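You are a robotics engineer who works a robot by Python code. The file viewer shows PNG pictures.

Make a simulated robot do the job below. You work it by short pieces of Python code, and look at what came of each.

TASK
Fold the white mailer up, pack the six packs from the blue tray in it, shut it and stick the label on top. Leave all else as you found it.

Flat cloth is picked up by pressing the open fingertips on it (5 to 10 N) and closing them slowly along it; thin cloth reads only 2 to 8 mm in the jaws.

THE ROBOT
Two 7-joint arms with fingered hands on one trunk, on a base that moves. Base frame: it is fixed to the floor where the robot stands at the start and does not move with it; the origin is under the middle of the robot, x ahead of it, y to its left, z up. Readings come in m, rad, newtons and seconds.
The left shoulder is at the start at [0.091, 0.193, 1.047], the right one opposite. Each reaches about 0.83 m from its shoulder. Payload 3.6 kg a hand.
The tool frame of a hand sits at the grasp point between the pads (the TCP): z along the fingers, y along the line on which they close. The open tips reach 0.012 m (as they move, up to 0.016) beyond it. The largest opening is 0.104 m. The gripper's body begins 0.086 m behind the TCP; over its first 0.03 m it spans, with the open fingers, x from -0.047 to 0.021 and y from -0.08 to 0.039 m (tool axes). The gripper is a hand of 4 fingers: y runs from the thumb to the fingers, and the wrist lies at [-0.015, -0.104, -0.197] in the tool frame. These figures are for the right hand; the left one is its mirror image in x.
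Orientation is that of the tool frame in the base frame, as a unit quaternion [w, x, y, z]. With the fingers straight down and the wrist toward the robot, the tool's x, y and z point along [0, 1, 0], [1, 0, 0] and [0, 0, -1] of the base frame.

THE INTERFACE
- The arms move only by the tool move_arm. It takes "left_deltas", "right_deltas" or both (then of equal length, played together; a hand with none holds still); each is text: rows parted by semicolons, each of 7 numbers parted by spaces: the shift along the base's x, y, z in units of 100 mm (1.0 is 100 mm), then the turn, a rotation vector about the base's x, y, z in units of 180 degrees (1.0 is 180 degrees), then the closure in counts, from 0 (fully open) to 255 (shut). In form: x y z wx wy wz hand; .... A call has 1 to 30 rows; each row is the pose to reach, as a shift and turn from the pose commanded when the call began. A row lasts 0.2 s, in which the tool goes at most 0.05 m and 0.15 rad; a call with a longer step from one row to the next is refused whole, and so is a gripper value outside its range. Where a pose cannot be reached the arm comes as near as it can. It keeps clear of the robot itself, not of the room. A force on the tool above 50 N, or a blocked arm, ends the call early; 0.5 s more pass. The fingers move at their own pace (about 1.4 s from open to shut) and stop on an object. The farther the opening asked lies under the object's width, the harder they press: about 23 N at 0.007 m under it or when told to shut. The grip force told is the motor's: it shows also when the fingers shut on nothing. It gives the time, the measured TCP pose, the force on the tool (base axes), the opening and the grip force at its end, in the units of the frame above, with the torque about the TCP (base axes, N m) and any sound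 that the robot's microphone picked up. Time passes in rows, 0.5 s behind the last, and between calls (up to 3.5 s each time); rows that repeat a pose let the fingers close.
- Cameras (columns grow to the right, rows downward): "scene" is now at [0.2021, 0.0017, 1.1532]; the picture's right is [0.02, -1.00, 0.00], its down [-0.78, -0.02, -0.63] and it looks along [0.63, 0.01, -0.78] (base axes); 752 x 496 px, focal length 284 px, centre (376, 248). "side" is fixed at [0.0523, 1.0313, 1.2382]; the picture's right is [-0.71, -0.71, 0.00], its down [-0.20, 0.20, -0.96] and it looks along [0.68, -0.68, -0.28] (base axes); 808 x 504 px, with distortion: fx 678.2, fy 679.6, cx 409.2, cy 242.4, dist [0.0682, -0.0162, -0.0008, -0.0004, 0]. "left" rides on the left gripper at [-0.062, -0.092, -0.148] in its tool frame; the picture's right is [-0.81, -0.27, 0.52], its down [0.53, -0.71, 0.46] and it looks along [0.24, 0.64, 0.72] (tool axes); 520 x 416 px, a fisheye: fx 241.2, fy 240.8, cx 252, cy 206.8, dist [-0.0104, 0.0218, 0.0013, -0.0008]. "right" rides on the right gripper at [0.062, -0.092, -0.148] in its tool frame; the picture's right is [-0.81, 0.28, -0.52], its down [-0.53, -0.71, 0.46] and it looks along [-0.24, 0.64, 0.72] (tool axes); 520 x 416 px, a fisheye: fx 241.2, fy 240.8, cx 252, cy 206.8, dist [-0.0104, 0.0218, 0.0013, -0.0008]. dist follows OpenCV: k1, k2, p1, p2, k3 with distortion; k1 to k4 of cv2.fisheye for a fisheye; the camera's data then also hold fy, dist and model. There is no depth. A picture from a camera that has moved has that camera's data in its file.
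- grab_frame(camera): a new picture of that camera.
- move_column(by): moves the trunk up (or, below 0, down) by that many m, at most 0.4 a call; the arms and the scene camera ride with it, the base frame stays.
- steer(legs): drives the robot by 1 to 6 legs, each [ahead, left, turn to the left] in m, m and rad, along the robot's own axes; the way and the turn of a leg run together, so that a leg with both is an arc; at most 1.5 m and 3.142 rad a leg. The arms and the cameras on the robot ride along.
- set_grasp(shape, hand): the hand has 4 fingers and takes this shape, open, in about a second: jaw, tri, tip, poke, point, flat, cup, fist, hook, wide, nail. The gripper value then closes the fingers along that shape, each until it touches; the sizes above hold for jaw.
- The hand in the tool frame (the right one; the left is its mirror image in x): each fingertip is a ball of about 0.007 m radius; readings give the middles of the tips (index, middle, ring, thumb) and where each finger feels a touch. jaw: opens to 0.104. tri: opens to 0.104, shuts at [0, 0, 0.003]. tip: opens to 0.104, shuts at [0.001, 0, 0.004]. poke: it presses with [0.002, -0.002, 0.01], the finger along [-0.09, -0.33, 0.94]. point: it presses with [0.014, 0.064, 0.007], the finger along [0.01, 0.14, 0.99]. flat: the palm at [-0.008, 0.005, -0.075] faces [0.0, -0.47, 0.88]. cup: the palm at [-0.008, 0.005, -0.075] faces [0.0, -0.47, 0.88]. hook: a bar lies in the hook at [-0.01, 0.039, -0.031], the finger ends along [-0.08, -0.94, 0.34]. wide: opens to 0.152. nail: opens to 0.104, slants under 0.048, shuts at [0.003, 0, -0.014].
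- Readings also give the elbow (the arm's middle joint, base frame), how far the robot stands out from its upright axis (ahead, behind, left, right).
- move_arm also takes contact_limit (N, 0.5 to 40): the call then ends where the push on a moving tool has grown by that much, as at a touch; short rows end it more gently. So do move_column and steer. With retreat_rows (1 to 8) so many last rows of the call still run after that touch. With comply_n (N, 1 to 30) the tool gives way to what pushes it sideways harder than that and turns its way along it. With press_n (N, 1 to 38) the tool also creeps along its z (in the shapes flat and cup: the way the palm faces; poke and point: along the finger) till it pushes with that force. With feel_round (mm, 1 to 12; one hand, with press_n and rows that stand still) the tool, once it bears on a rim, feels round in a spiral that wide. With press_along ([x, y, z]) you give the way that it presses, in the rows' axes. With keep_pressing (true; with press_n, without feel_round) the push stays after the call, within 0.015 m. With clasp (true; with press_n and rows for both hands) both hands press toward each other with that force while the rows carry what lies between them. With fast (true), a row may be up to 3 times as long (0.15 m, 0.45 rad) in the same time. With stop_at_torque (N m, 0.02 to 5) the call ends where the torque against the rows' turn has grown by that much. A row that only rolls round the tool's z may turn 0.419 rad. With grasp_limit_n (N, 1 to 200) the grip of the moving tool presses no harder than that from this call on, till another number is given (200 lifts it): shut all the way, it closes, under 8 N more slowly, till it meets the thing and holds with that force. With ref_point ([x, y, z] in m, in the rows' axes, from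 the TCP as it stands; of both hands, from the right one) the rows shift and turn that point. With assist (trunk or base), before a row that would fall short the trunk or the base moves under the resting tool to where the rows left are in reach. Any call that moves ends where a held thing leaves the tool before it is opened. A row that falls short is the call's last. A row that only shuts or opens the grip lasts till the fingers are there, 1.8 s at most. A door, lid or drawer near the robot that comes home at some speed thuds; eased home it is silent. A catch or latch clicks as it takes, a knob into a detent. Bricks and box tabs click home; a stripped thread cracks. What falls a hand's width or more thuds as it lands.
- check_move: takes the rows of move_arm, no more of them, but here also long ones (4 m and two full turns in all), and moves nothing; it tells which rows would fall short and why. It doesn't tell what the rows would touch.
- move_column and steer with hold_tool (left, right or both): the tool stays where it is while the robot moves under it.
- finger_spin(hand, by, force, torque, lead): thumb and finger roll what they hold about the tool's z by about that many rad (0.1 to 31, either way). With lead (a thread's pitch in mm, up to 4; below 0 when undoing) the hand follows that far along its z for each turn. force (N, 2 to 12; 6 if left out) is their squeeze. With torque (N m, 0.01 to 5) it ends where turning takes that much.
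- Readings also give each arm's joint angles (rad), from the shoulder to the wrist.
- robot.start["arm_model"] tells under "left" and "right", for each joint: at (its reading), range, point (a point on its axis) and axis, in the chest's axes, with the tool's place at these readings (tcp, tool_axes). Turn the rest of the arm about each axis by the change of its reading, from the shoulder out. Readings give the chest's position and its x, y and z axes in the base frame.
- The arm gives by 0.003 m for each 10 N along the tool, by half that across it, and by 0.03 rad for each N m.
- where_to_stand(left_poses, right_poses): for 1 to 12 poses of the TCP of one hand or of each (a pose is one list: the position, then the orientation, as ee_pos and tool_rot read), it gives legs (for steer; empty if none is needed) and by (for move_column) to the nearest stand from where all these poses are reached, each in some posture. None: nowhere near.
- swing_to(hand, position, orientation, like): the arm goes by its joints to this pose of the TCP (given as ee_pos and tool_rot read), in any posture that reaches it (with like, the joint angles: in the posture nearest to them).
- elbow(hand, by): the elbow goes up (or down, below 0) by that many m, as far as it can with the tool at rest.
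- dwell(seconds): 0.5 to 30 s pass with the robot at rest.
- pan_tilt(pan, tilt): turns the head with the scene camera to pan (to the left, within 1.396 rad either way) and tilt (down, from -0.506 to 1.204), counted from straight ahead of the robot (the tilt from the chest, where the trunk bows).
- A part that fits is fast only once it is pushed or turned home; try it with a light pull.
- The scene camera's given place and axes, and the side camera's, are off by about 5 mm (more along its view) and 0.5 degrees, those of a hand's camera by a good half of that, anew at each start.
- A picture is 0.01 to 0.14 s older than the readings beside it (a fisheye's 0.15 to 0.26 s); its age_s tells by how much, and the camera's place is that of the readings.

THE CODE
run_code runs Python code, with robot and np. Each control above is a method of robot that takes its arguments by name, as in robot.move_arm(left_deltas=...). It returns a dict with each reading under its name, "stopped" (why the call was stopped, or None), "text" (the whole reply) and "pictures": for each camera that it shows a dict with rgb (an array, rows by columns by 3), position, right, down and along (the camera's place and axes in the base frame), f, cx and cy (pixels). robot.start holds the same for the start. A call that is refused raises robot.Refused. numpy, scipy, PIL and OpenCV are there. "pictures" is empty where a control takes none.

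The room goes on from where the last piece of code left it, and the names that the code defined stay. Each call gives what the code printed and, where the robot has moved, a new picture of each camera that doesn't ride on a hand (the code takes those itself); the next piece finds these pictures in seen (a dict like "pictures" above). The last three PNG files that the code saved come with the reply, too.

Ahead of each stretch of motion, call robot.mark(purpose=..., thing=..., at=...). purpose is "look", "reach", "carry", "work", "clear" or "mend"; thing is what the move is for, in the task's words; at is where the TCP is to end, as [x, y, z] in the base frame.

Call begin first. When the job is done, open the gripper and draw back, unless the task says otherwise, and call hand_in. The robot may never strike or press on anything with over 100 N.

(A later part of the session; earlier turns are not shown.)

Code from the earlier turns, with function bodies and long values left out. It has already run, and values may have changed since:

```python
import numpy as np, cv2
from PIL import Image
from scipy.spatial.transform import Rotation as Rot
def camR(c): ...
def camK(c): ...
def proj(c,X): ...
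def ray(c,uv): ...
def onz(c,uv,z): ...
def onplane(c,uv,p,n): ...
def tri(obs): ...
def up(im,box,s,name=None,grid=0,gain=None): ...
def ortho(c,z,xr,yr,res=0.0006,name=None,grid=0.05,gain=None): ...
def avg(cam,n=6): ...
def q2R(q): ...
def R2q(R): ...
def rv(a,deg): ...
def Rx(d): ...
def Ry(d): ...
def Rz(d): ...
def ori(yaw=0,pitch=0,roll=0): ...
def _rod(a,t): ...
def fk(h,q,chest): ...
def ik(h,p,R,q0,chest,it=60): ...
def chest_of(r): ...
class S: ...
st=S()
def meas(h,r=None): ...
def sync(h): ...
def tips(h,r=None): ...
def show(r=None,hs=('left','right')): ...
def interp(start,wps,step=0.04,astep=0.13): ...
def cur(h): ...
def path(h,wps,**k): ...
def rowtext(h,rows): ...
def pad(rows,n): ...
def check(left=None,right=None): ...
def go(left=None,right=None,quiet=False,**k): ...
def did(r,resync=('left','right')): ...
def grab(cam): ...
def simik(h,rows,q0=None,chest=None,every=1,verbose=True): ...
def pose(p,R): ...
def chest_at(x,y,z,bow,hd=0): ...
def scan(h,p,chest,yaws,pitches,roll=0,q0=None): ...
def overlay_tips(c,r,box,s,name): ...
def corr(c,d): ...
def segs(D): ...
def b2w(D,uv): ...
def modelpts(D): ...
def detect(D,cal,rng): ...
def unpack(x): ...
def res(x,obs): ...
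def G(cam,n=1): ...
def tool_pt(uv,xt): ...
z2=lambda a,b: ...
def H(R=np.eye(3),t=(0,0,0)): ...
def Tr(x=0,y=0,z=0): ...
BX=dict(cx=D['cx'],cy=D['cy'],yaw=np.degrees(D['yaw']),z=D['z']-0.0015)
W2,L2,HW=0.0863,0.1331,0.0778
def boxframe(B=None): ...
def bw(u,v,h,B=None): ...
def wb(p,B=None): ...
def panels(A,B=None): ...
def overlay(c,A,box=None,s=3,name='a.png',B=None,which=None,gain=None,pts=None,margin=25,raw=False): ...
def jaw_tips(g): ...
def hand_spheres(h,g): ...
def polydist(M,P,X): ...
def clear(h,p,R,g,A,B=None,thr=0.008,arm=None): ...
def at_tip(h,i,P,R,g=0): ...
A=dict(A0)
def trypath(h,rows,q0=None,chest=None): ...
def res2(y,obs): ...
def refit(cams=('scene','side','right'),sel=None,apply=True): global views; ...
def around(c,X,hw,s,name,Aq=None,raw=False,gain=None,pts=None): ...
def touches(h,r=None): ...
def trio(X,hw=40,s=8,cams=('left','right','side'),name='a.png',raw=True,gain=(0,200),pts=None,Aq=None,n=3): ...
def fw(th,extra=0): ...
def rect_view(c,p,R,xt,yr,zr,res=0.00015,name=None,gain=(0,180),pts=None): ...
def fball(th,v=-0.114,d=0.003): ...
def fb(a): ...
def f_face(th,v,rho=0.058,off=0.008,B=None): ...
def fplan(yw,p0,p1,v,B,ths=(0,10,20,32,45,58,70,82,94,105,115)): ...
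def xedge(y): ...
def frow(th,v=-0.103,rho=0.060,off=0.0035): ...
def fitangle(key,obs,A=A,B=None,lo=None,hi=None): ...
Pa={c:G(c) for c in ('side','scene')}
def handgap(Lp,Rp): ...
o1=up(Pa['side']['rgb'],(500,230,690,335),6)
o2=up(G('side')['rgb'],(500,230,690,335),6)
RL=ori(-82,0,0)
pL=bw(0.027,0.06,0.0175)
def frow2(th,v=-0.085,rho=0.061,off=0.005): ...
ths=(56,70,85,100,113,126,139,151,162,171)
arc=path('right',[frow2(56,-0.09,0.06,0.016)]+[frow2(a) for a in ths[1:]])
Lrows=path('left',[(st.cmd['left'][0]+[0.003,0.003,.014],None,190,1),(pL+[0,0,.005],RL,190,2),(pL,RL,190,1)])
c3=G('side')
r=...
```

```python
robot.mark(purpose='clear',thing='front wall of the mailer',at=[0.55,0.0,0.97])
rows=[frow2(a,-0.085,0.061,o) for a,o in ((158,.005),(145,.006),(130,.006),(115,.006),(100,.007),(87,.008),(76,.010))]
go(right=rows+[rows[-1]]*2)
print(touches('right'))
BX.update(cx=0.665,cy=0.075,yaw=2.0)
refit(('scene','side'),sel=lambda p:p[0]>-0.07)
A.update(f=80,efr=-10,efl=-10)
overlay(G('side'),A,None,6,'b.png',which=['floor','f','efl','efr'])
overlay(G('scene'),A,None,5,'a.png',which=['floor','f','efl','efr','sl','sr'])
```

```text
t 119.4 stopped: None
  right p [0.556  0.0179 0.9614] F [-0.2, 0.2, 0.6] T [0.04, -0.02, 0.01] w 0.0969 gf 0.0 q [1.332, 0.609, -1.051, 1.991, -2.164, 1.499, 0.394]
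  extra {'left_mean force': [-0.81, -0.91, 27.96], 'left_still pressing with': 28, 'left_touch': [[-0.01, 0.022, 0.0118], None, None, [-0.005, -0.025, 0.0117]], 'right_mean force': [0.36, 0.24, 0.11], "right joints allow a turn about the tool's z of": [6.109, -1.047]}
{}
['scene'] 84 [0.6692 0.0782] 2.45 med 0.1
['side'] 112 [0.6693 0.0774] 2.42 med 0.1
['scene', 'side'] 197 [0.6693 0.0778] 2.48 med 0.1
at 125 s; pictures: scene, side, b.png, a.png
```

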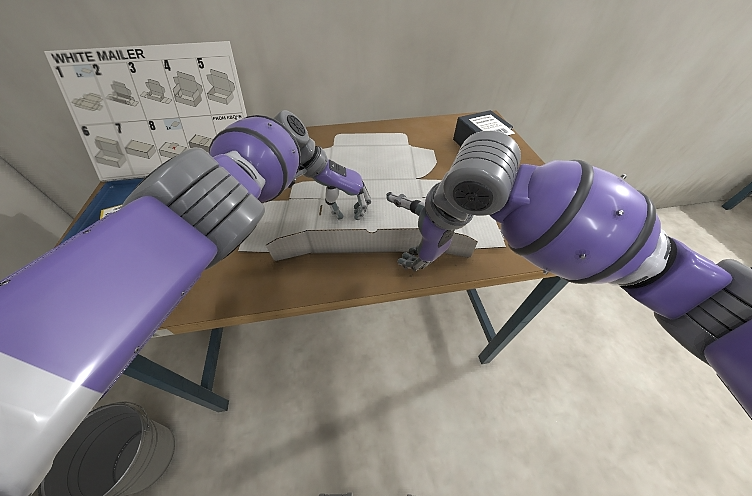

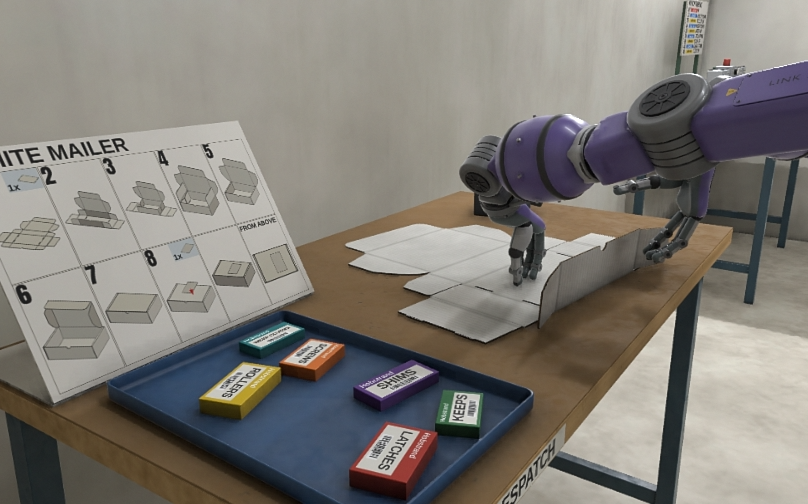

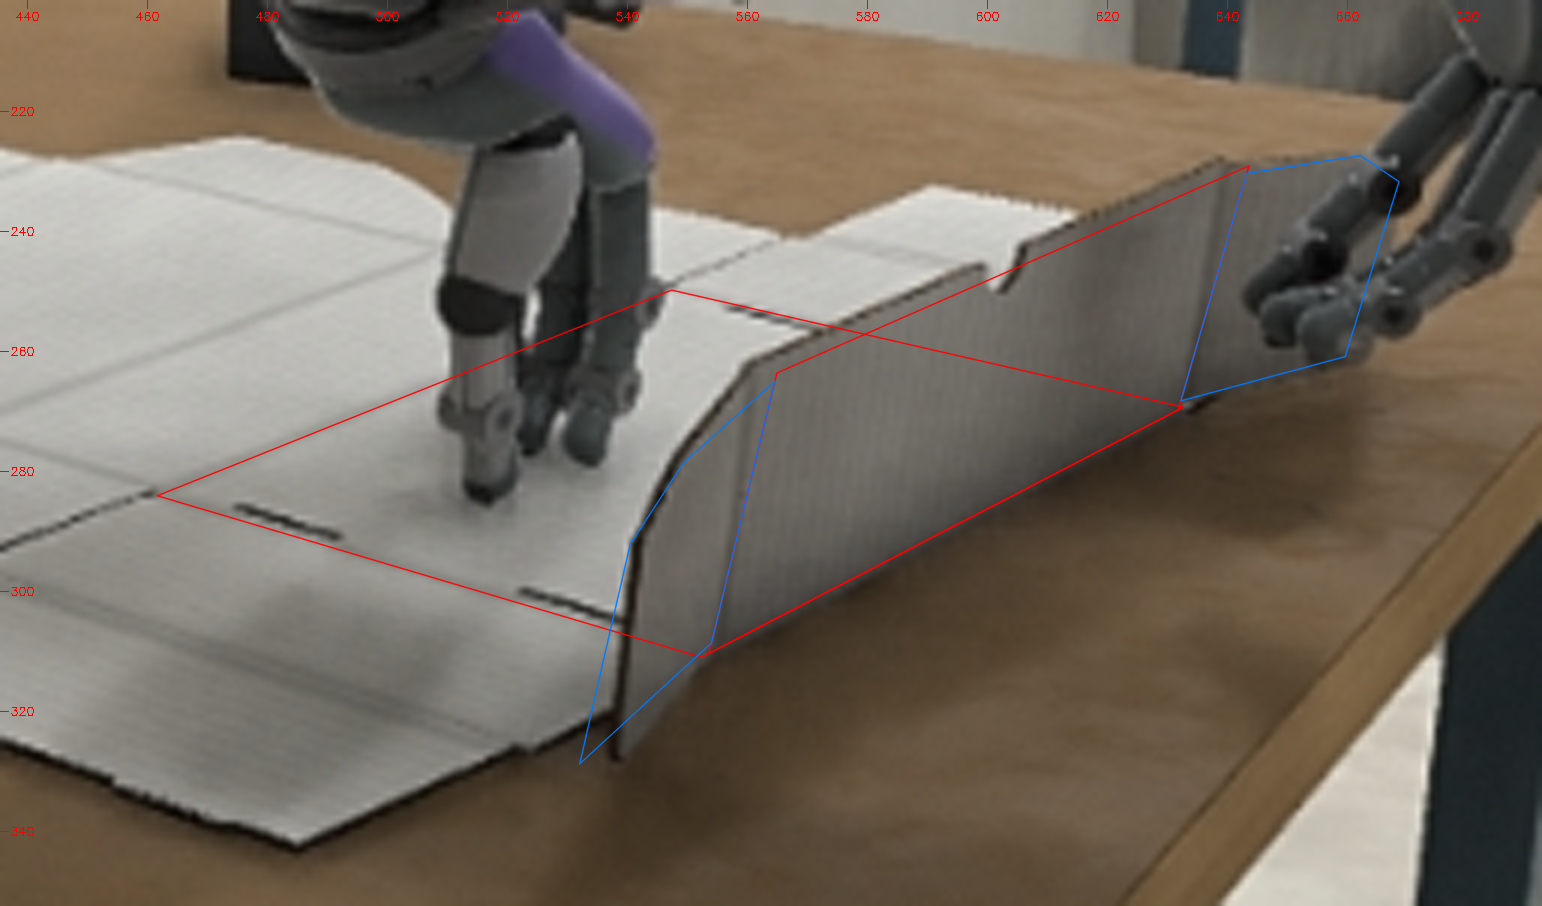

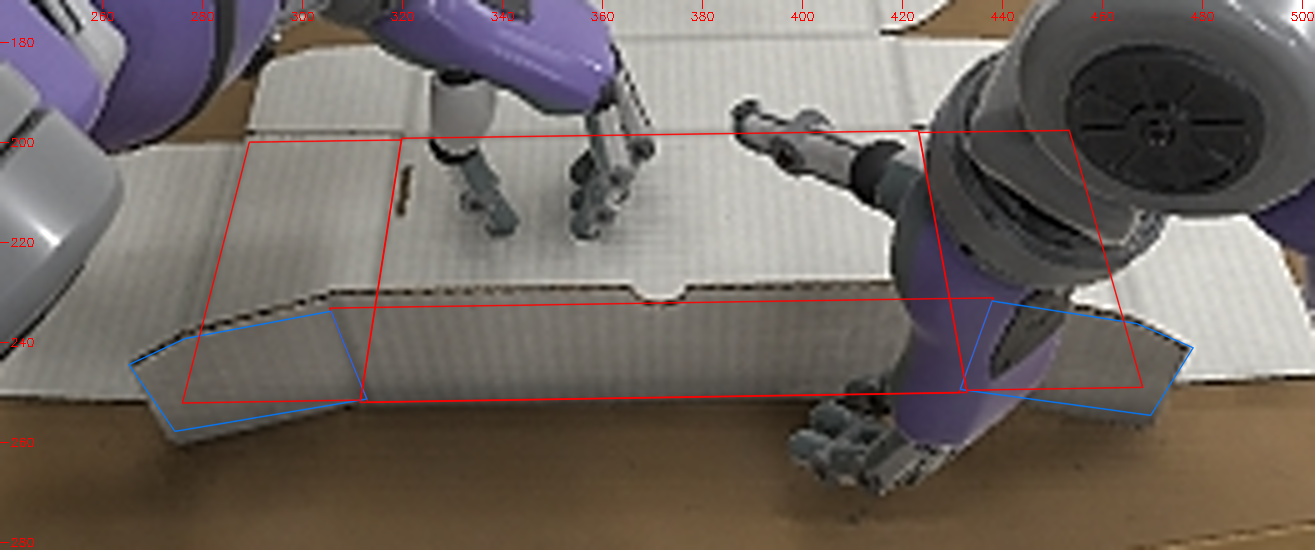

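```python
A.update(f=86,efr=-14,efl=-14)
R1=ori(-115,-100); p1=np.array([0.53,-0.235,1.03])
rows=path('right',[(st.cmd['right'][0]+[-0.015,-0.05,0.035],ori(-131,-68),0),(p1,R1,0)])
print(trypath('right',rows)[0],[clear('right',*r_,A,thr=0.01) for r_ in rows[:5]])
t=robot.check_move(right_deltas=rowtext('right',rows))['text'].split('\n')[0]; print(t)
if 'fall short' not in t:
    robot.mark(purpose='reach',thing='back wall of the mailer',at=[float(v) for v in p1])
    go(right=rows)
    r=robot.set_grasp(shape='flat',hand='right'); st.r=r; show(r,['right']); print(r['right_fingertips'])
    cs=G('scene',2); around(cs,meas('right')[0]+[0,-.05,-.03],130,5,'a.png',raw=True,pts=tips('right'))
```

```text
err 0.000 0.0 margin [1.65 1.14 1.56 0.36 0.76 0.59 1.5 ] elb [ 0.15 -0.45  1.17] ['', '', '', '', '']
every row is in reach
t 129.8 stopped: None
  right p [ 0.5305 -0.2348  1.0294] F [0.8, 0.3, -0.3] T [-0.01, -0.02, 0.0] w 0.0969 gf 0.0 q [0.635, 1.395, -0.48, 1.686, -0.635, 0.906, -1.473]
  extra {'left_still pressing with': 28, 'left_touch': [[-0.0104, 0.0211, 0.0122], [0.0078, 0.0183, 0.0125], None, [-0.0043, -0.0245, 0.0115]], "right joints allow a turn about the tool's z of": [1.396, -0.524]}
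t 131.0 stopped: None
  right p [ 0.5305 -0.2346  1.029 ] F [0.0, -0.2, 0.2] T [0.0, 0.02, -0.01] w 0.0959 gf 0.0 q [0.637, 1.395, -0.48, 1.688, -0.637, 0.906, -1.471]
  extra {'left_still pressing with': 28, 'left_touch': [[-0.0092, 0.0219, 0.0122], [0.0064, 0.0195, 0.0122], None, [-0.0042, -0.0255, 0.0123]]}
[[0.0109, 0.0917, -0.0201], [-0.0107, 0.1022, -0.0155], [-0.0323, 0.0952, -0.0218], [0.0495, 0.0516, -0.0441]]
at 131 s; pictures: scene, side, a.png
```

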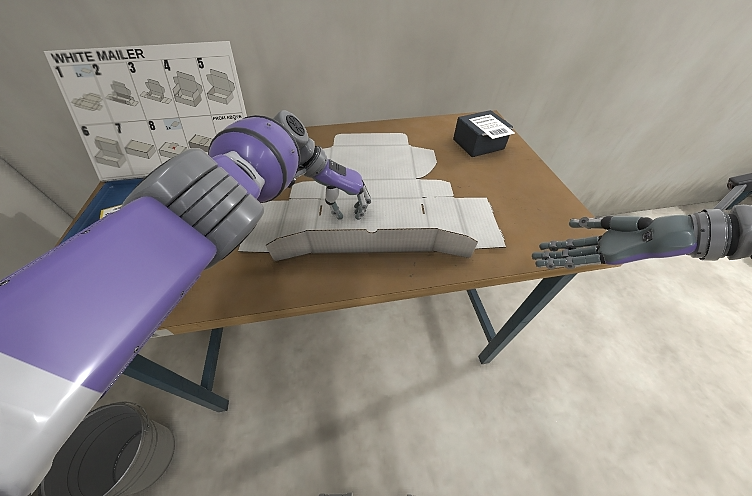

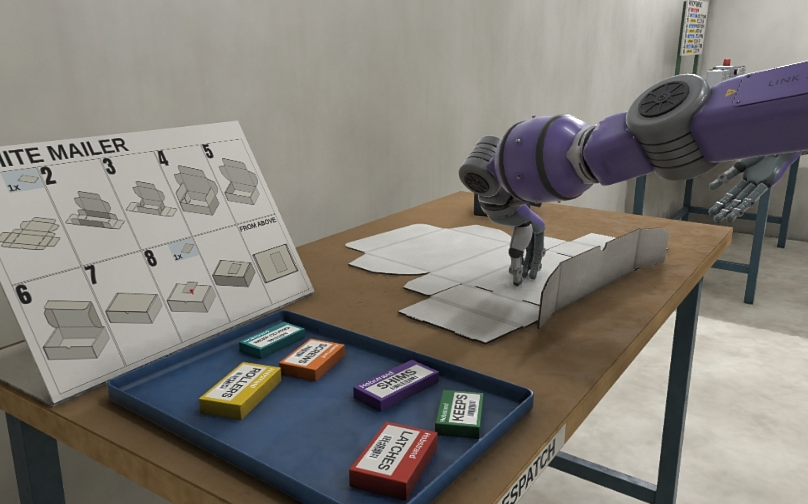

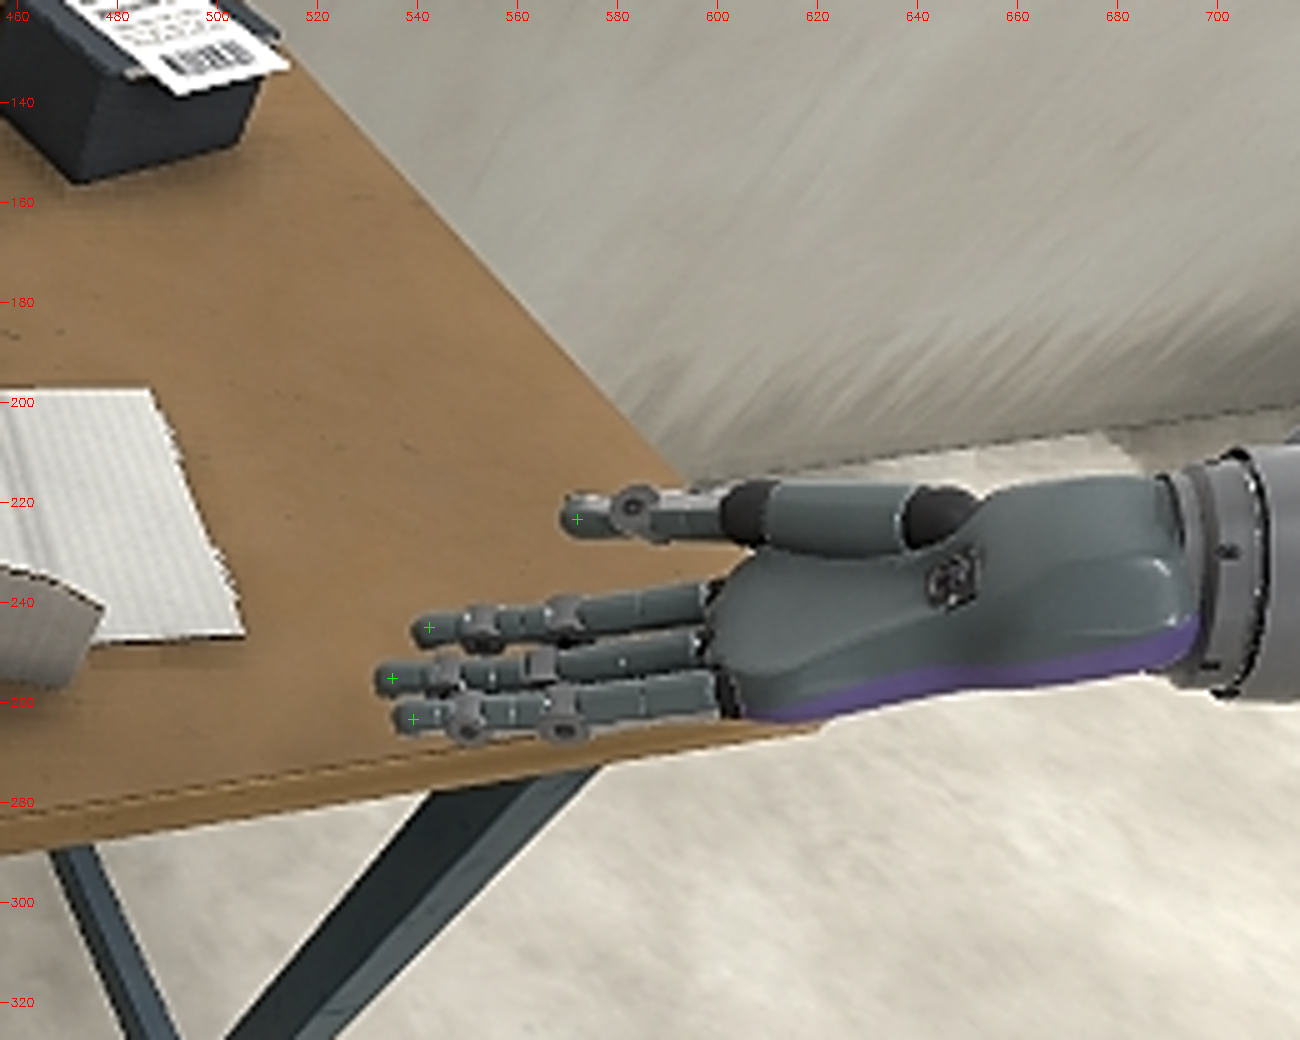

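```python
st.shape={'left':'jaw','right':'flat'}
FLAT=np.array([[0.0109,0.0917,-0.0201],[-0.0107,0.1022,-0.0155],[-0.0323,0.0952,-0.0218],[0.0495,0.0516,-0.0441]])
_jaw_spheres=hand_spheres
def flat_spheres(h):
    out=[]; nm=[]
    def cap(a,b,ra,rb,n,name):
        for s in np.linspace(0,1,n): out.append(np.r_[np.array(a)*(1-s)+np.array(b)*s,ra*(1-s)+rb*s]); nm.append(name)
    for i,name in enumerate(['index','middle','ring']): cap(FLAT[i],([.007,-.011,-.029][i],.026,-.082),.0065,.009,13,name)
    cap(FLAT[3],(.035,0.008,-.072),.007,.01,7,'thumb'); cap((.035,.008,-.072),(.012,-.026,-.095),.011,.014,4,'thumb')
    for x_ in (.006,-.012,-.031): cap((x_,.024,-.088),(x_,-.045,-.118),.015,.022,6,'palm')
    cap((-.015,-.058,-.135),(-.015,-.104,-.197),.038,.048,4,'wrist'); cap((.062,-.092,-.148),(.066,-.105,-.163),.02,.02,2,'cam')
    out=np.array(out)
    if h=='left': out[:,0]*=-1
    return out,nm
def hand_spheres(h,g): return flat_spheres(h) if st.shape[h]=='flat' else _jaw_spheres(h,g)
def at_flat(h,i,P,R):
    t=FLAT[i].copy()
    if h=='left': t[0]*=-1
    return np.array(P)-R@t
def fori(yaw,slope,roll=0,B=None):
    "palm-up flat hand; yaw relative to the box (-90: fingers toward +v); roll about the finger line"
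    R=ori(yaw+(B or BX)['yaw'],-(90-slope)-48.8); f=R@[0,.752,.658]; return rv(f,roll)@R
def b_face(th,v,rho=0.068,off=0.008,B=None):
    t=np.radians(th); return bw(W2+rho*np.cos(t)+off*np.sin(t),v,rho*np.sin(t)-off*np.cos(t),B)
def chest_for(x,y,hd): return np.array([x,y,0])+Rz(hd)@[0.0365,-0.002,1.2325],Rz(hd)@np.array(st.r['chest axes']).T if False else Rz(hd)@Ry(22.7)
def brow(th,v=-0.105,rho=0.069,off=0.008):
    R=fori(np.interp(th,[0,30,80,150],[-104,-100,-88,-86]),np.interp(th,[0,30,90,140],[24,26,35,50])); return (at_flat('right',2,b_face(th,v,rho,off),R),R,0)
for stand in [(0.20,0.04,10),(0.22,0.04,10),(0.23,0.06,5)]:
    ch=chest_for(*stand)
    q=np.array(st.r['right_joint angles']); p,R,_,_=fk('right',q,ch)
    rows=interp((p,R,0),[brow(a) for a in (14,30,50,70,90,110,130,145)])
    print(stand,trypath('right',rows,q,ch)[0])
    q=np.array(st.r['left_joint angles']); q,_,_,_=ik('left',*meas('left'),q,ch)
    RLp=ori(BX['yaw'],0)
    rows=interp((*meas('left'),0),[(bw(-.05,.05,.11),ori(-30),0),(bw(-.088,.04,.10),RLp,0),(bw(-.088,.04,.04),RLp,0),(bw(-.088,.04,.09),RLp,0),(bw(-.075,.04,.012),RLp,0)])
    print('   L',trypath('left',rows,q,ch)[0])
for th in (14,30,50,70,90,110,130,145): print(th,clear('right',*brow(th),{**A,'b':th},thr=0.004),'| L',clear('left',bw(-.075,.04,.012),ori(BX['yaw'],-3),60,{**A,'b':th},thr=0.004))
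```

```text
(0.2, 0.04, 10) err 0.000 0.0 margin [1.66 0.96 1.68 0.61 1.69 0.61 1.25] elb [ 0.49 -0.34  1.1 ]
   L err 0.189 52.1 margin [1.18 0.31 0.76 0.02 0.5  0.5  1.48] elb [0.51 0.23 1.11]
(0.22, 0.04, 10) err 0.000 0.0 margin [1.74 1.04 1.69 0.82 1.69 0.67 1.31] elb [ 0.5  -0.35  1.1 ]
   L err 0.170 52.0 margin [1.14 0.23 0.77 0.15 0.89 0.4  1.6 ] elb [0.53 0.21 1.12]
(0.23, 0.06, 5) err 0.000 0.0 margin [1.68 0.96 1.66 0.73 1.68 0.61 1.28] elb [ 0.49 -0.34  1.1 ]
   L err 0.179 54.6 margin [1.15 0.25 0.76 0.15 0.95 0.36 1.63] elb [0.56 0.2  1.11]
14 middle/b:1 ring/b:-7 middle/ebr:3 ring/ebr:-4 index/lid:2 middle/lid:-3 ring/lid:1 index/dr:-7 middle/dr:-7 thumb/dr:-4 middle/table:0 ring/table:4 | L index/floor:-2 middle/floor:-3 ring/floor:1 thumb/f:4 index/table:1 middle/table:0
30 ring/b:-7 ring/ebr:-4 middle/lid:3 ring/lid:-1 index/dr:-8 middle/dr:-9 ring/dr:1 thumb/dr:-10 | L index/floor:-2 middle/floor:-3 ring/floor:1 thumb/f:4 index/table:1 middle/table:0
50 ring/b:-9 ring/ebr:-4 ring/lid:-5 index/dr:-1 middle/dr:-7 ring/dr:-4 thumb/dr:-6 palm/dr:1 | L index/floor:-2 middle/floor:-3 ring/floor:1 thumb/f:4 index/table:1 middle/table:0
70 ring/b:-3 ring/ebr:-0 ring/lid:-3 middle/dr:2 ring/dr:-9 palm/dr:-0 | L index/floor:-2 middle/floor:-3 ring/floor:1 thumb/f:4 index/table:1 middle/table:0
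90 ring/b:0 ring/lid:1 ring/dr:1 palm/dr:-1 | L index/floor:-2 middle/floor:-3 ring/floor:1 thumb/f:4 index/table:1 middle/table:0
110 ring/b:0 ring/lid:3 | L index/floor:-2 middle/floor:-3 ring/floor:1 thumb/f:4 index/table:1 middle/table:0
130 ring/b:0 ring/lid:4 | L index/floor:-2 middle/floor:-3 ring/floor:1 thumb/f:4 index/table:1 middle/table:0
145 ring/b:-0 ring/lid:4 | L index/floor:-2 middle/floor:-3 ring/floor:1 thumb/f:4 index/lid:-11 middle/lid:-11 ring/lid:-11 palm/lid:-19 wrist/lid:-26 palm/tuck:-14 wrist/tuck:-38 cam/tuck:-21 index/table:1 middle/table:0
at 131 s; pictures: none, as the robot has not moved
```

```python
def carry_q(h,stand,n=8):
    "joint angles after a drive with the tool held"
    x0,y0,h0=st.r['robot x, y, heading']; q=np.array(st.r[h+'_joint angles'])
    for s_ in np.linspace(0,1,n): ch=chest_for(x0+(stand[0]-x0)*s_,y0+(stand[1]-y0)*s_,np.degrees(h0)+(stand[2]-np.degrees(h0))*s_); q,e1,e2,pts=ik(h,*meas(h),q,ch)
    return q,ch,e1
stand=(0.20,0.04,10); q,ch,e=carry_q('left',stand); print(q,e)
RLp=ori(BX['yaw'],0)
rows=interp((*meas('left'),0),[(bw(-.02,.04,.10),ori(-45),0),(bw(-.089,-.015,.105),RLp,0),(bw(-.089,-.015,.045),RLp,0),(bw(-.089,-.015,.095),RLp,0),(bw(-.075,-.015,.012),ori(BX['yaw'],-6),0)])
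m,o=trypath('left',rows,q,ch); print(m); print(o[-1][0],o[-1][3][[3,5]]); print(tips('right'))
```

```text
[ 1.2927  0.4439 -1.0377  1.4336  1.4335 -1.2174 -0.8765] 1.206240940595522e-06
err 0.000 0.0 margin [1.57 0.67 1.07 0.27 1.51 0.05 1.54] elb [0.45 0.35 1.05]
[ 1.3541  0.3335 -1.4972  2.0243  0.4489 -1.6407  1.447 ] [[0.4544 0.3542 1.0515]
 [0.5112 0.0711 1.0711]]
[[ 0.5389 -0.2427  0.9352]
 [ 0.5221 -0.2277  0.9257]
 [ 0.4993 -0.2252  0.9314]
 [ 0.5607 -0.2869  0.9705]]
at 131 s; pictures: none, as the robot has not moved
```

```python
robot.mark(purpose='reach',thing='back wall of the mailer',at=[0.715,-0.16,1.03])
r=did(robot.steer(legs=[[0.147,-0.027,0.175]],hold_tool='left'))
print(r['robot x, y, heading'],r['chest position'],tips('right'))
refit(('scene','side'),sel=lambda p:p[0]>-0.07)
overlay(G('side'),A,None,5,'b.png',which=['floor','f','efl','efr','b','lid'])
```

```text
t 133.6 stopped: None
  left p [0.6842 0.1331 0.8648] F [-3.5, -1.3, 29.5] T [0.06, 0.25, -0.06] w 0.0274 gf 0.0 q [1.691, -0.005, -0.881, 0.01, 1.548, -1.271, -1.616]
  right p [ 0.5368 -0.2328  1.0293] F [1.1, 0.0, 0.7] T [0.01, -0.03, 0.01] w 0.0959 gf 0.1 q [0.637, 1.395, -0.48, 1.688, -0.637, 0.906, -1.471]
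  extra {'left_still pressing with': 28, 'left_touch': [[-0.0088, 0.0225, 0.0128], None, None, [-0.0041, -0.0252, 0.0117]], 'cut short': 'leg 1'}
[0.0571, 0.0476, 0.01] [0.0919, 0.0486, 1.2319] [[ 0.5441 -0.2458  0.9312]
 [ 0.5266 -0.2283  0.9218]
 [ 0.5046 -0.2246  0.9283]
 [ 0.5588 -0.283   0.9651]]
['scene'] 103 [0.6694 0.078 ] 2.48 med 0.1
['side'] 112 [0.6692 0.0773] 2.42 med 0.1
['scene', 'side'] 215 [0.6693 0.0778] 2.47 med 0.1
at 134 s; pictures: scene, side, b.png
```

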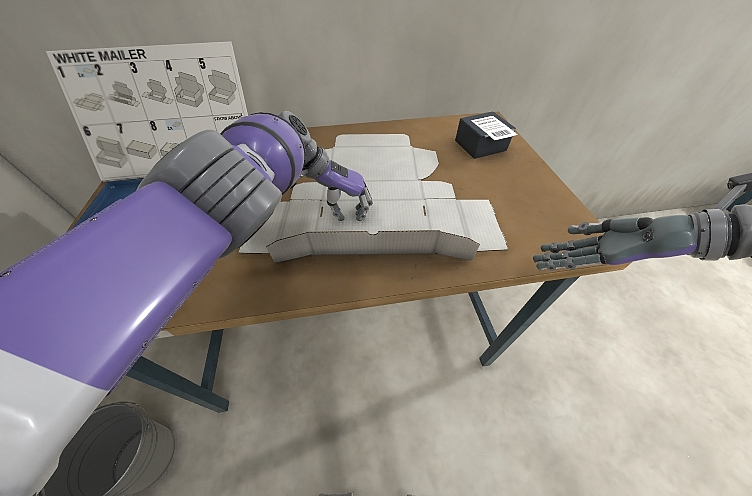

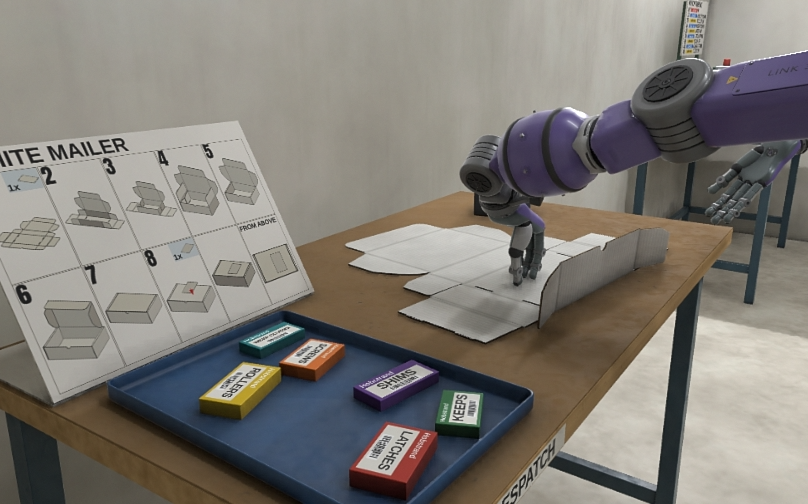

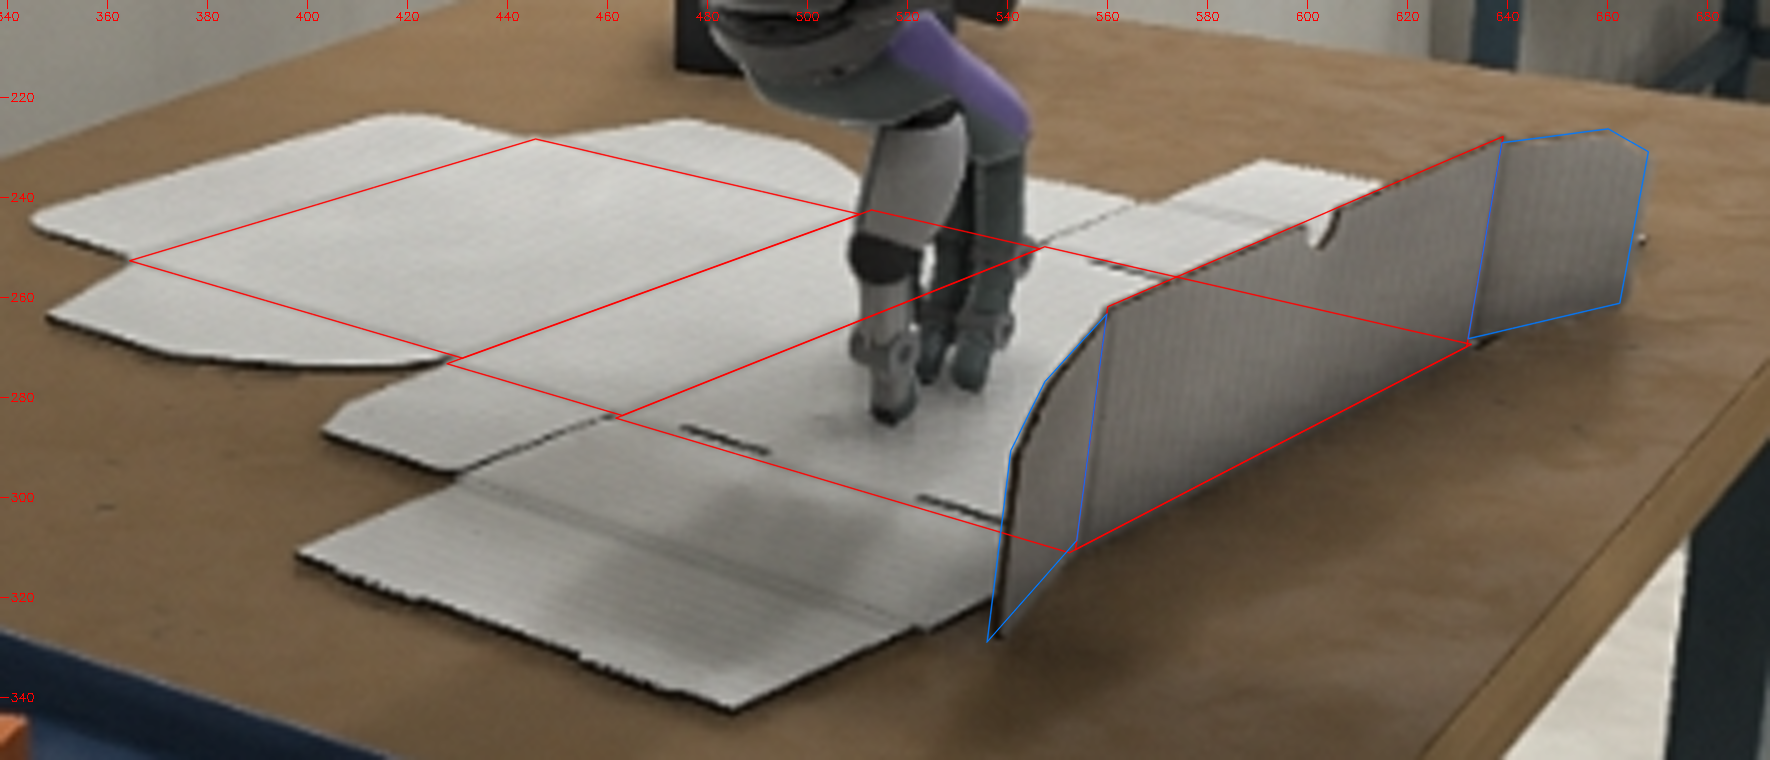

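```python
RLp=ori(BX['yaw'],0); pPre=bw(-.089,-.015,.100)
rows=path('left',[(st.cmd['left'][0]+[-0.012,0,0.03],ori(-79),190,2),(bw(-.03,.035,.098),ori(-50),170),(pPre,RLp,130)],step=.03)
print([clear('left',*r_,A,thr=0.006) for r_ in rows[2:]])
t=robot.check_move(left_deltas=rowtext('left',rows))['text'].split('\n')[0]; print(t)
if 'fall short' not in t:
    robot.mark(purpose='reach',thing='front wall of the mailer',at=[float(v) for v in pPre])
    go(left=rows)
    r=did(robot.steer(legs=[[0.143,-0.021,0.165]],hold_tool='left'))
    print(r['robot x, y, heading'],r['chest position'],tips('right'),wb(tips('left')))
```

```text
['', '', '', '', '', '', '', '', '', '', '', '']
left hand would fall short: row 1, 2, 3, 4, 5, 6, 7, 8, 9, 10, 11, 12, 13, 14 (row 1: joint 4 at its end (1 is at the shoulder); short by 0.015 m and 0.017 rad; another posture of the arm reaches the last pose; with assist the robot looks for a place from which the rows are in reach)
at 134 s; pictures: scene, side
```

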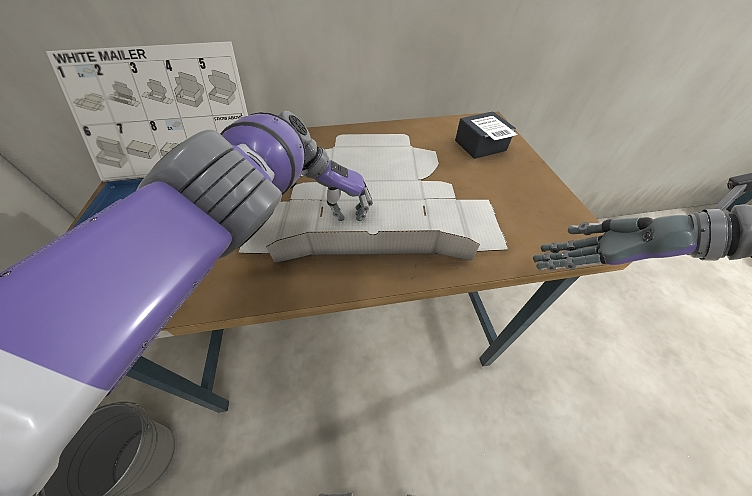

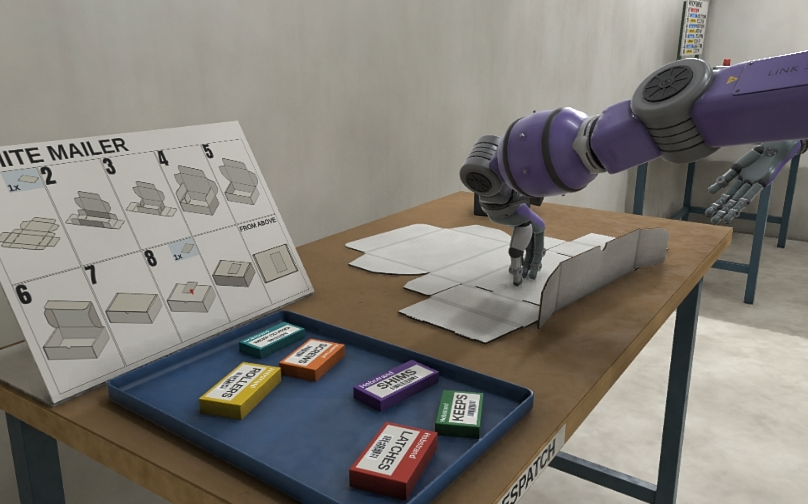

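```python
q=np.array(st.r['left_joint angles']); ch=chest_of(st.r)
for q4 in (0.0,0.035,0.1,0.2,0.3,0.4,0.6):
    qq=q.copy(); qq[3]=q4; pts=fk('left',qq,ch)[2]; print(q4,round(np.linalg.norm(pts[5]-pts[1]),4),end='; ')
pts=fk('left',q,ch)[2]; S_=pts[1]; W_=pts[5]; d=(W_-S_)/np.linalg.norm(W_-S_); print(d)
p,R=st.cmd['left']
def onsph(dz,extra=0):
    L=np.linalg.norm(W_-S_)+extra; v=W_-S_; z=v[2]+dz; k=np.sqrt(L*L-z*z)/np.hypot(v[0],v[1]); return p+np.array([v[0]*(k-1),v[1]*(k-1),dz])
for extra in (0,0.002,0.004):
    rows=[(onsph(dz,extra),R,190) for dz in (0.02,0.045,0.07)]
    rows+=interp(rows[-1],[(bw(-.03,.035,.10),ori(-50),170),(pPre,RLp,130)],step=.03)
    print(extra,robot.check_move(left_deltas=rowtext('left',rows))['text'].split('\n')[0])
```

```text
0.0 0.5999; 0.035 0.6008; 0.1 0.602; 0.2 0.6027; 0.3 0.6019; 0.4 0.5995; 0.6 0.5904; [ 0.963  -0.0037 -0.2696]
0 left hand would fall short: row 4, 5, 6, 7, 8, 9, 10, 11, 12, 13, 14, 15, 16 (row 4: joint 4 at its end (1 is at the shoulder); short by 0.015 m and 0.122 rad; another posture of the arm reaches the last pose; with assist the robot looks for a place from which the rows are in reach)
0.002 every row is in reach
0.004 every row is in reach
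at 134 s; pictures: scene, side
```

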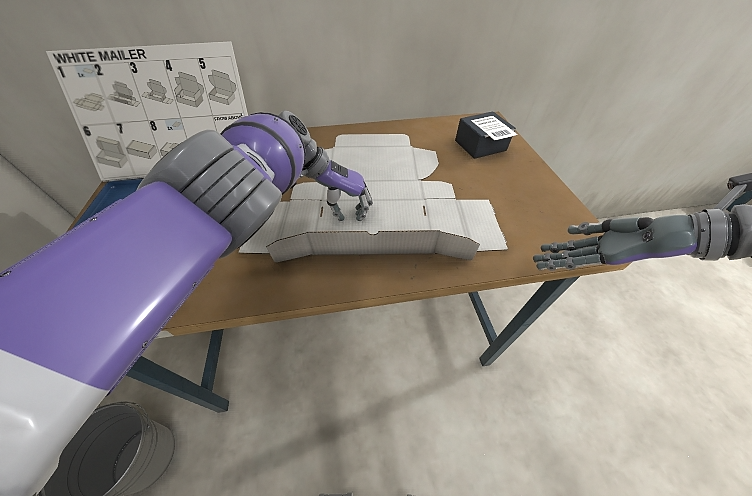

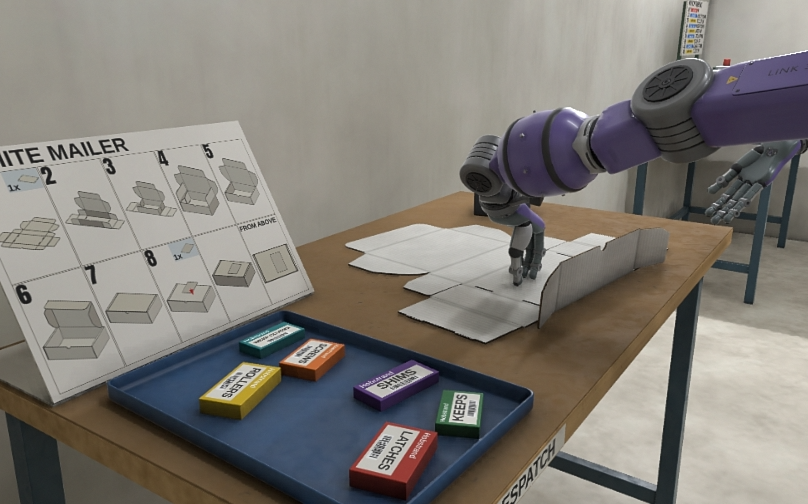

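```python
def sync(h):
    p,R=meas(h); F=np.array(st.r.get(h+'_mean force') or st.r[h+'_contact_force'])
    if np.linalg.norm(F)>3:
        Ft=F@R; p=p-R@(Ft*[0.00015,0.00015,0.0003])
    st.cmd[h]=(p,R)
def resync(h,tol=0.003):
    if np.linalg.norm(st.r[h+'_contact_force'])<2.5:
        p,R=meas(h); e=p-st.cmd[h][0]; a=np.degrees(np.linalg.norm(Rot.from_matrix(R@st.cmd[h][1].T).as_rotvec()))
        print('  ',h,'tracking',e.round(4),round(a,2))
        if np.linalg.norm(e)>tol or a>0.8: st.cmd[h]=(p,R)
rows=[(onsph(dz,0.003),R,190) for dz in (0.02,0.045,0.07)]
rows+=interp(rows[-1],[(bw(-.03,.035,.112),ori(-50),170),(pPre+[0,0,.008],RLp,130)],step=.03)
t=robot.check_move(left_deltas=rowtext('left',rows))['text'].split('\n')[0]; print(t)
if 'fall short' not in t:
    robot.mark(purpose='reach',thing='front wall of the mailer',at=[float(v) for v in pPre])
    go(left=rows); resync('left')
    if st.r['left_joint angles'][3]>0.8:
        r=did(robot.steer(legs=[[0.143,-0.021,0.165]],hold_tool='left'))
        print(r['robot x, y, heading'],r['chest position'],tips('right'),wb(tips('left')))
```

```text
every row is in reach
t 137.4 stopped: None
  left p [0.5803 0.0626 0.9448] F [0.9, -0.1, -0.7] T [0.04, 0.01, -0.02] w 0.0504 gf 0.1 q [1.321, 0.34, -1.052, 1.838, 0.407, -1.696, 1.119]
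  extra {"left joints allow a turn about the tool's z of": [2.793, -0.524]}
   left tracking [-0.0008  0.0036 -0.0152] 0.65
t 141.2 stopped: None
  left p [0.5786 0.0607 0.9453] F [-0.2, 0.3, 0.6] T [0.01, -0.01, 0.02] w 0.0505 gf 0.1 q [1.22, 0.267, -1.227, 2.243, 0.314, -1.962, 1.274]
  right p [ 0.7184 -0.1626  1.0285] F [-0.4, -0.1, 0.4] T [0.0, -0.01, -0.01] w 0.0959 gf 0.1 q [0.637, 1.396, -0.48, 1.689, -0.637, 0.906, -1.471]
[0.1999, 0.0392, 0.166] [0.2369, 0.0453, 1.2322] [[ 0.7276 -0.1743  0.9304]
 [ 0.7074 -0.1599  0.921 ]
 [ 0.6851 -0.1599  0.9276]
 [ 0.7481 -0.2086  0.9643]] [[-0.0597 -0.0197  0.0895]
 [-0.0597 -0.0024  0.0889]
 [-0.0585  0.0143  0.0931]
 [-0.1248 -0.0137  0.0908]]
at 141 s; pictures: scene, side
```

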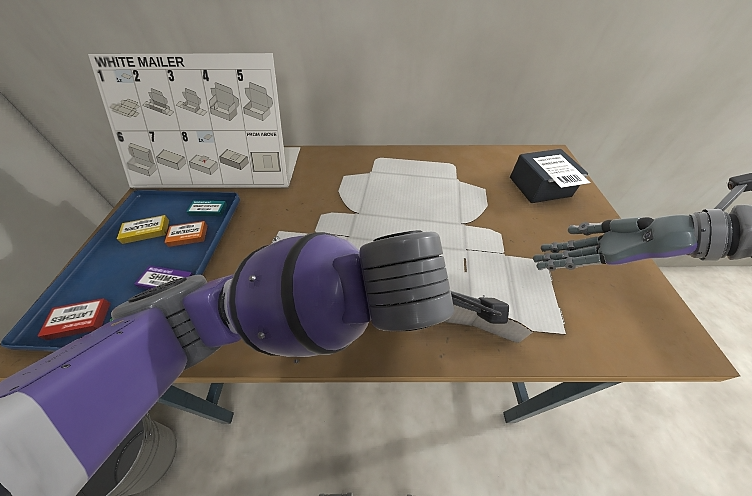

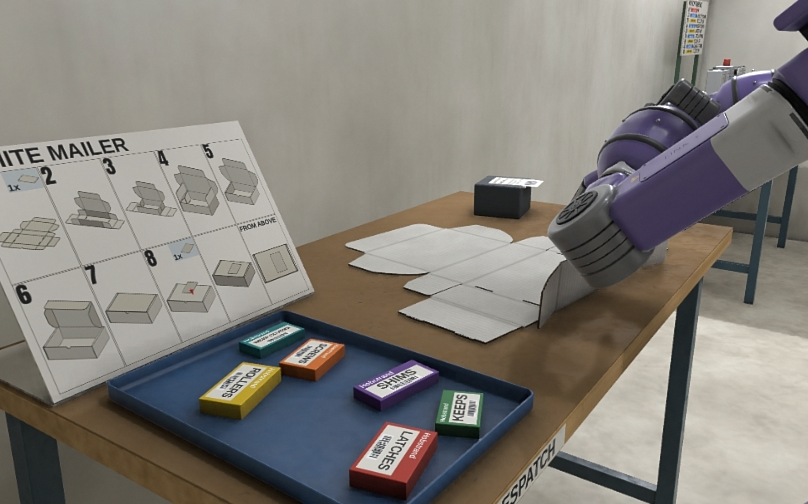

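```python
print(st.r['left_elbow'],st.r['right_elbow'],st.r['stands out'])
overlay(G('left',2),A,(0,0,520,416),2.5,'a.png',pts=tips('left'))
overlay(G('right',2),A,(0,0,520,416),2.5,'b.png',pts=tips('right'))
```

```text
[0.4449, 0.3324, 1.0239] [0.3749, -0.4373, 1.1649] [0.516, 0.26, 0.32, 0.583]
at 141 s; pictures: a.png, b.png
```

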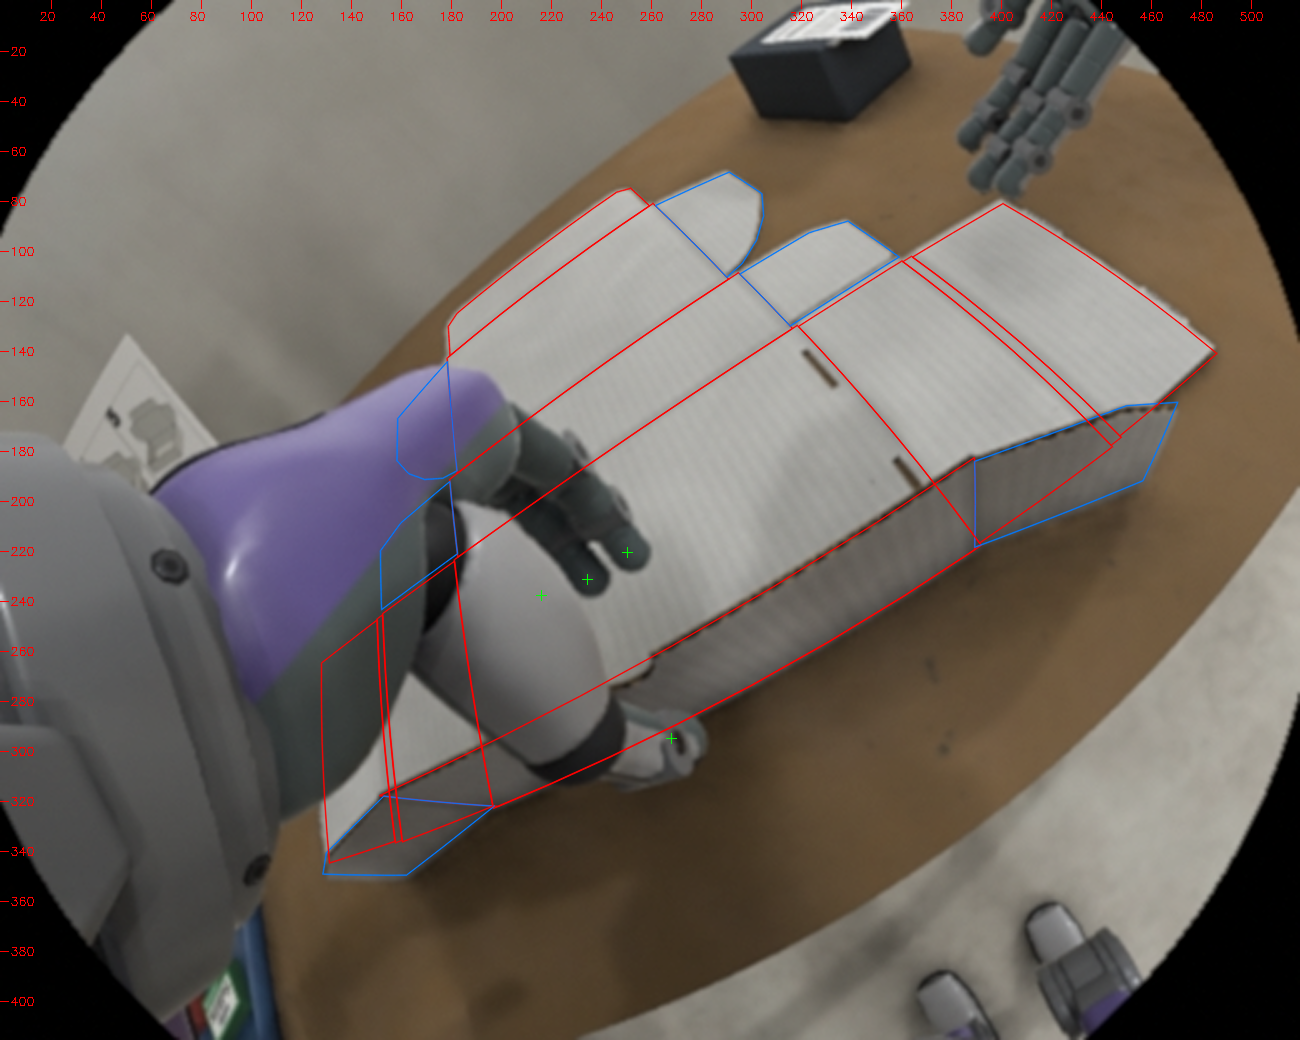

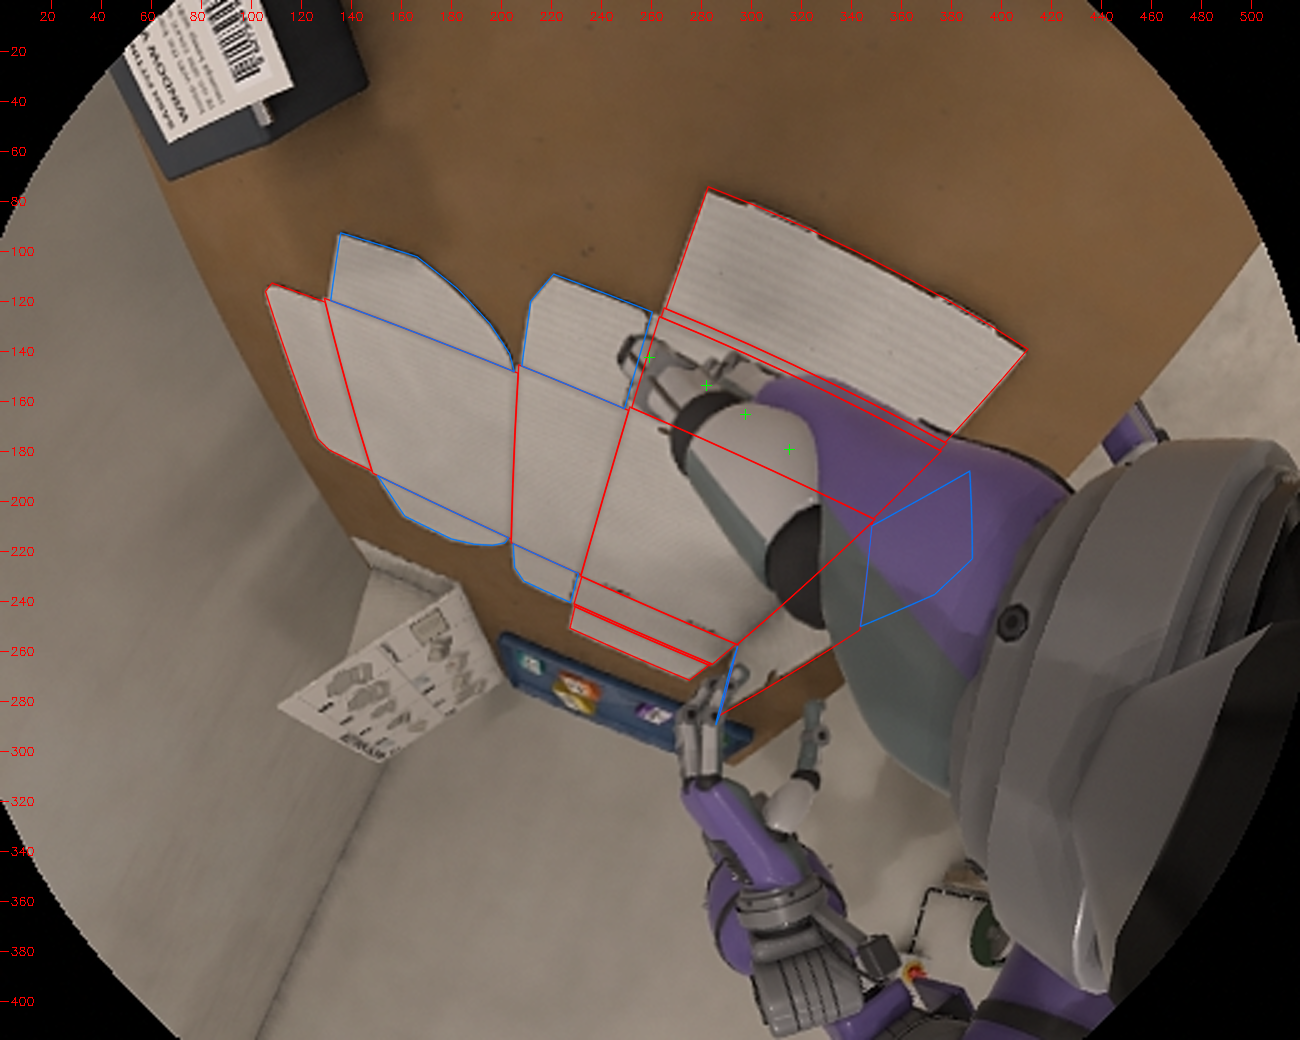

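```python
pG=bw(-0.0895,-0.015,0.044)
Lrows=path('left',[(pG,RLp,150,4),(pG,RLp,255,4)])
RI=fori(-102,24); pre=at_flat('right',1,bw(0.168,-0.205,0.011),RI)
Rrows=path('right',[(pre+[-0.02,-0.02,0.035],fori(-106,28),0),(pre,RI,0,3)])
print(clear('right',pre,RI,0,A,thr=0.008)); 
Rlift=rv(Rz(BX['yaw'])@[1,0,0],-5)@RLp@Rx(5)
pLift=pG+Rz(BX['yaw'])@[-0.004,0,0.10]
Lift=interp(Lrows[-1],[(pLift,Rlift,255,6)])
print(Rlift[:,2],'right side up:',(Rlift@RLp.T@[0,-1,0])[2])
t=robot.check_move(left_deltas=rowtext('left',Lrows+Lift),right_deltas=rowtext('right',pad(Rrows,len(Lrows+Lift))))['text'].split('\n')[0]; print(t,len(Rrows),len(Lrows))
if 'fall short' not in t:
    robot.mark(purpose='reach',thing='front wall of the mailer',at=[float(v) for v in pG])
    go(Lrows,Rrows); print(touches('left'),st.r['left_elbow'],wb(tips('right')))
```

```text
ring/ebr:7 middle/table:6
[-0.0833 -0.0905 -0.9924] right side up: 0.09081403346933654
right hand would fall short: row 6, 7, 8, 9, 10, 11, 12, 13, 14 (row 6: the arm is stretched; short by 0.012 m and 0.035 rad; the last pose is in reach with the trunk moved by -0.15 m; with assist the robot looks for a place from which the rows are in reach) 6 8
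at 141 s; pictures: scene, side
```

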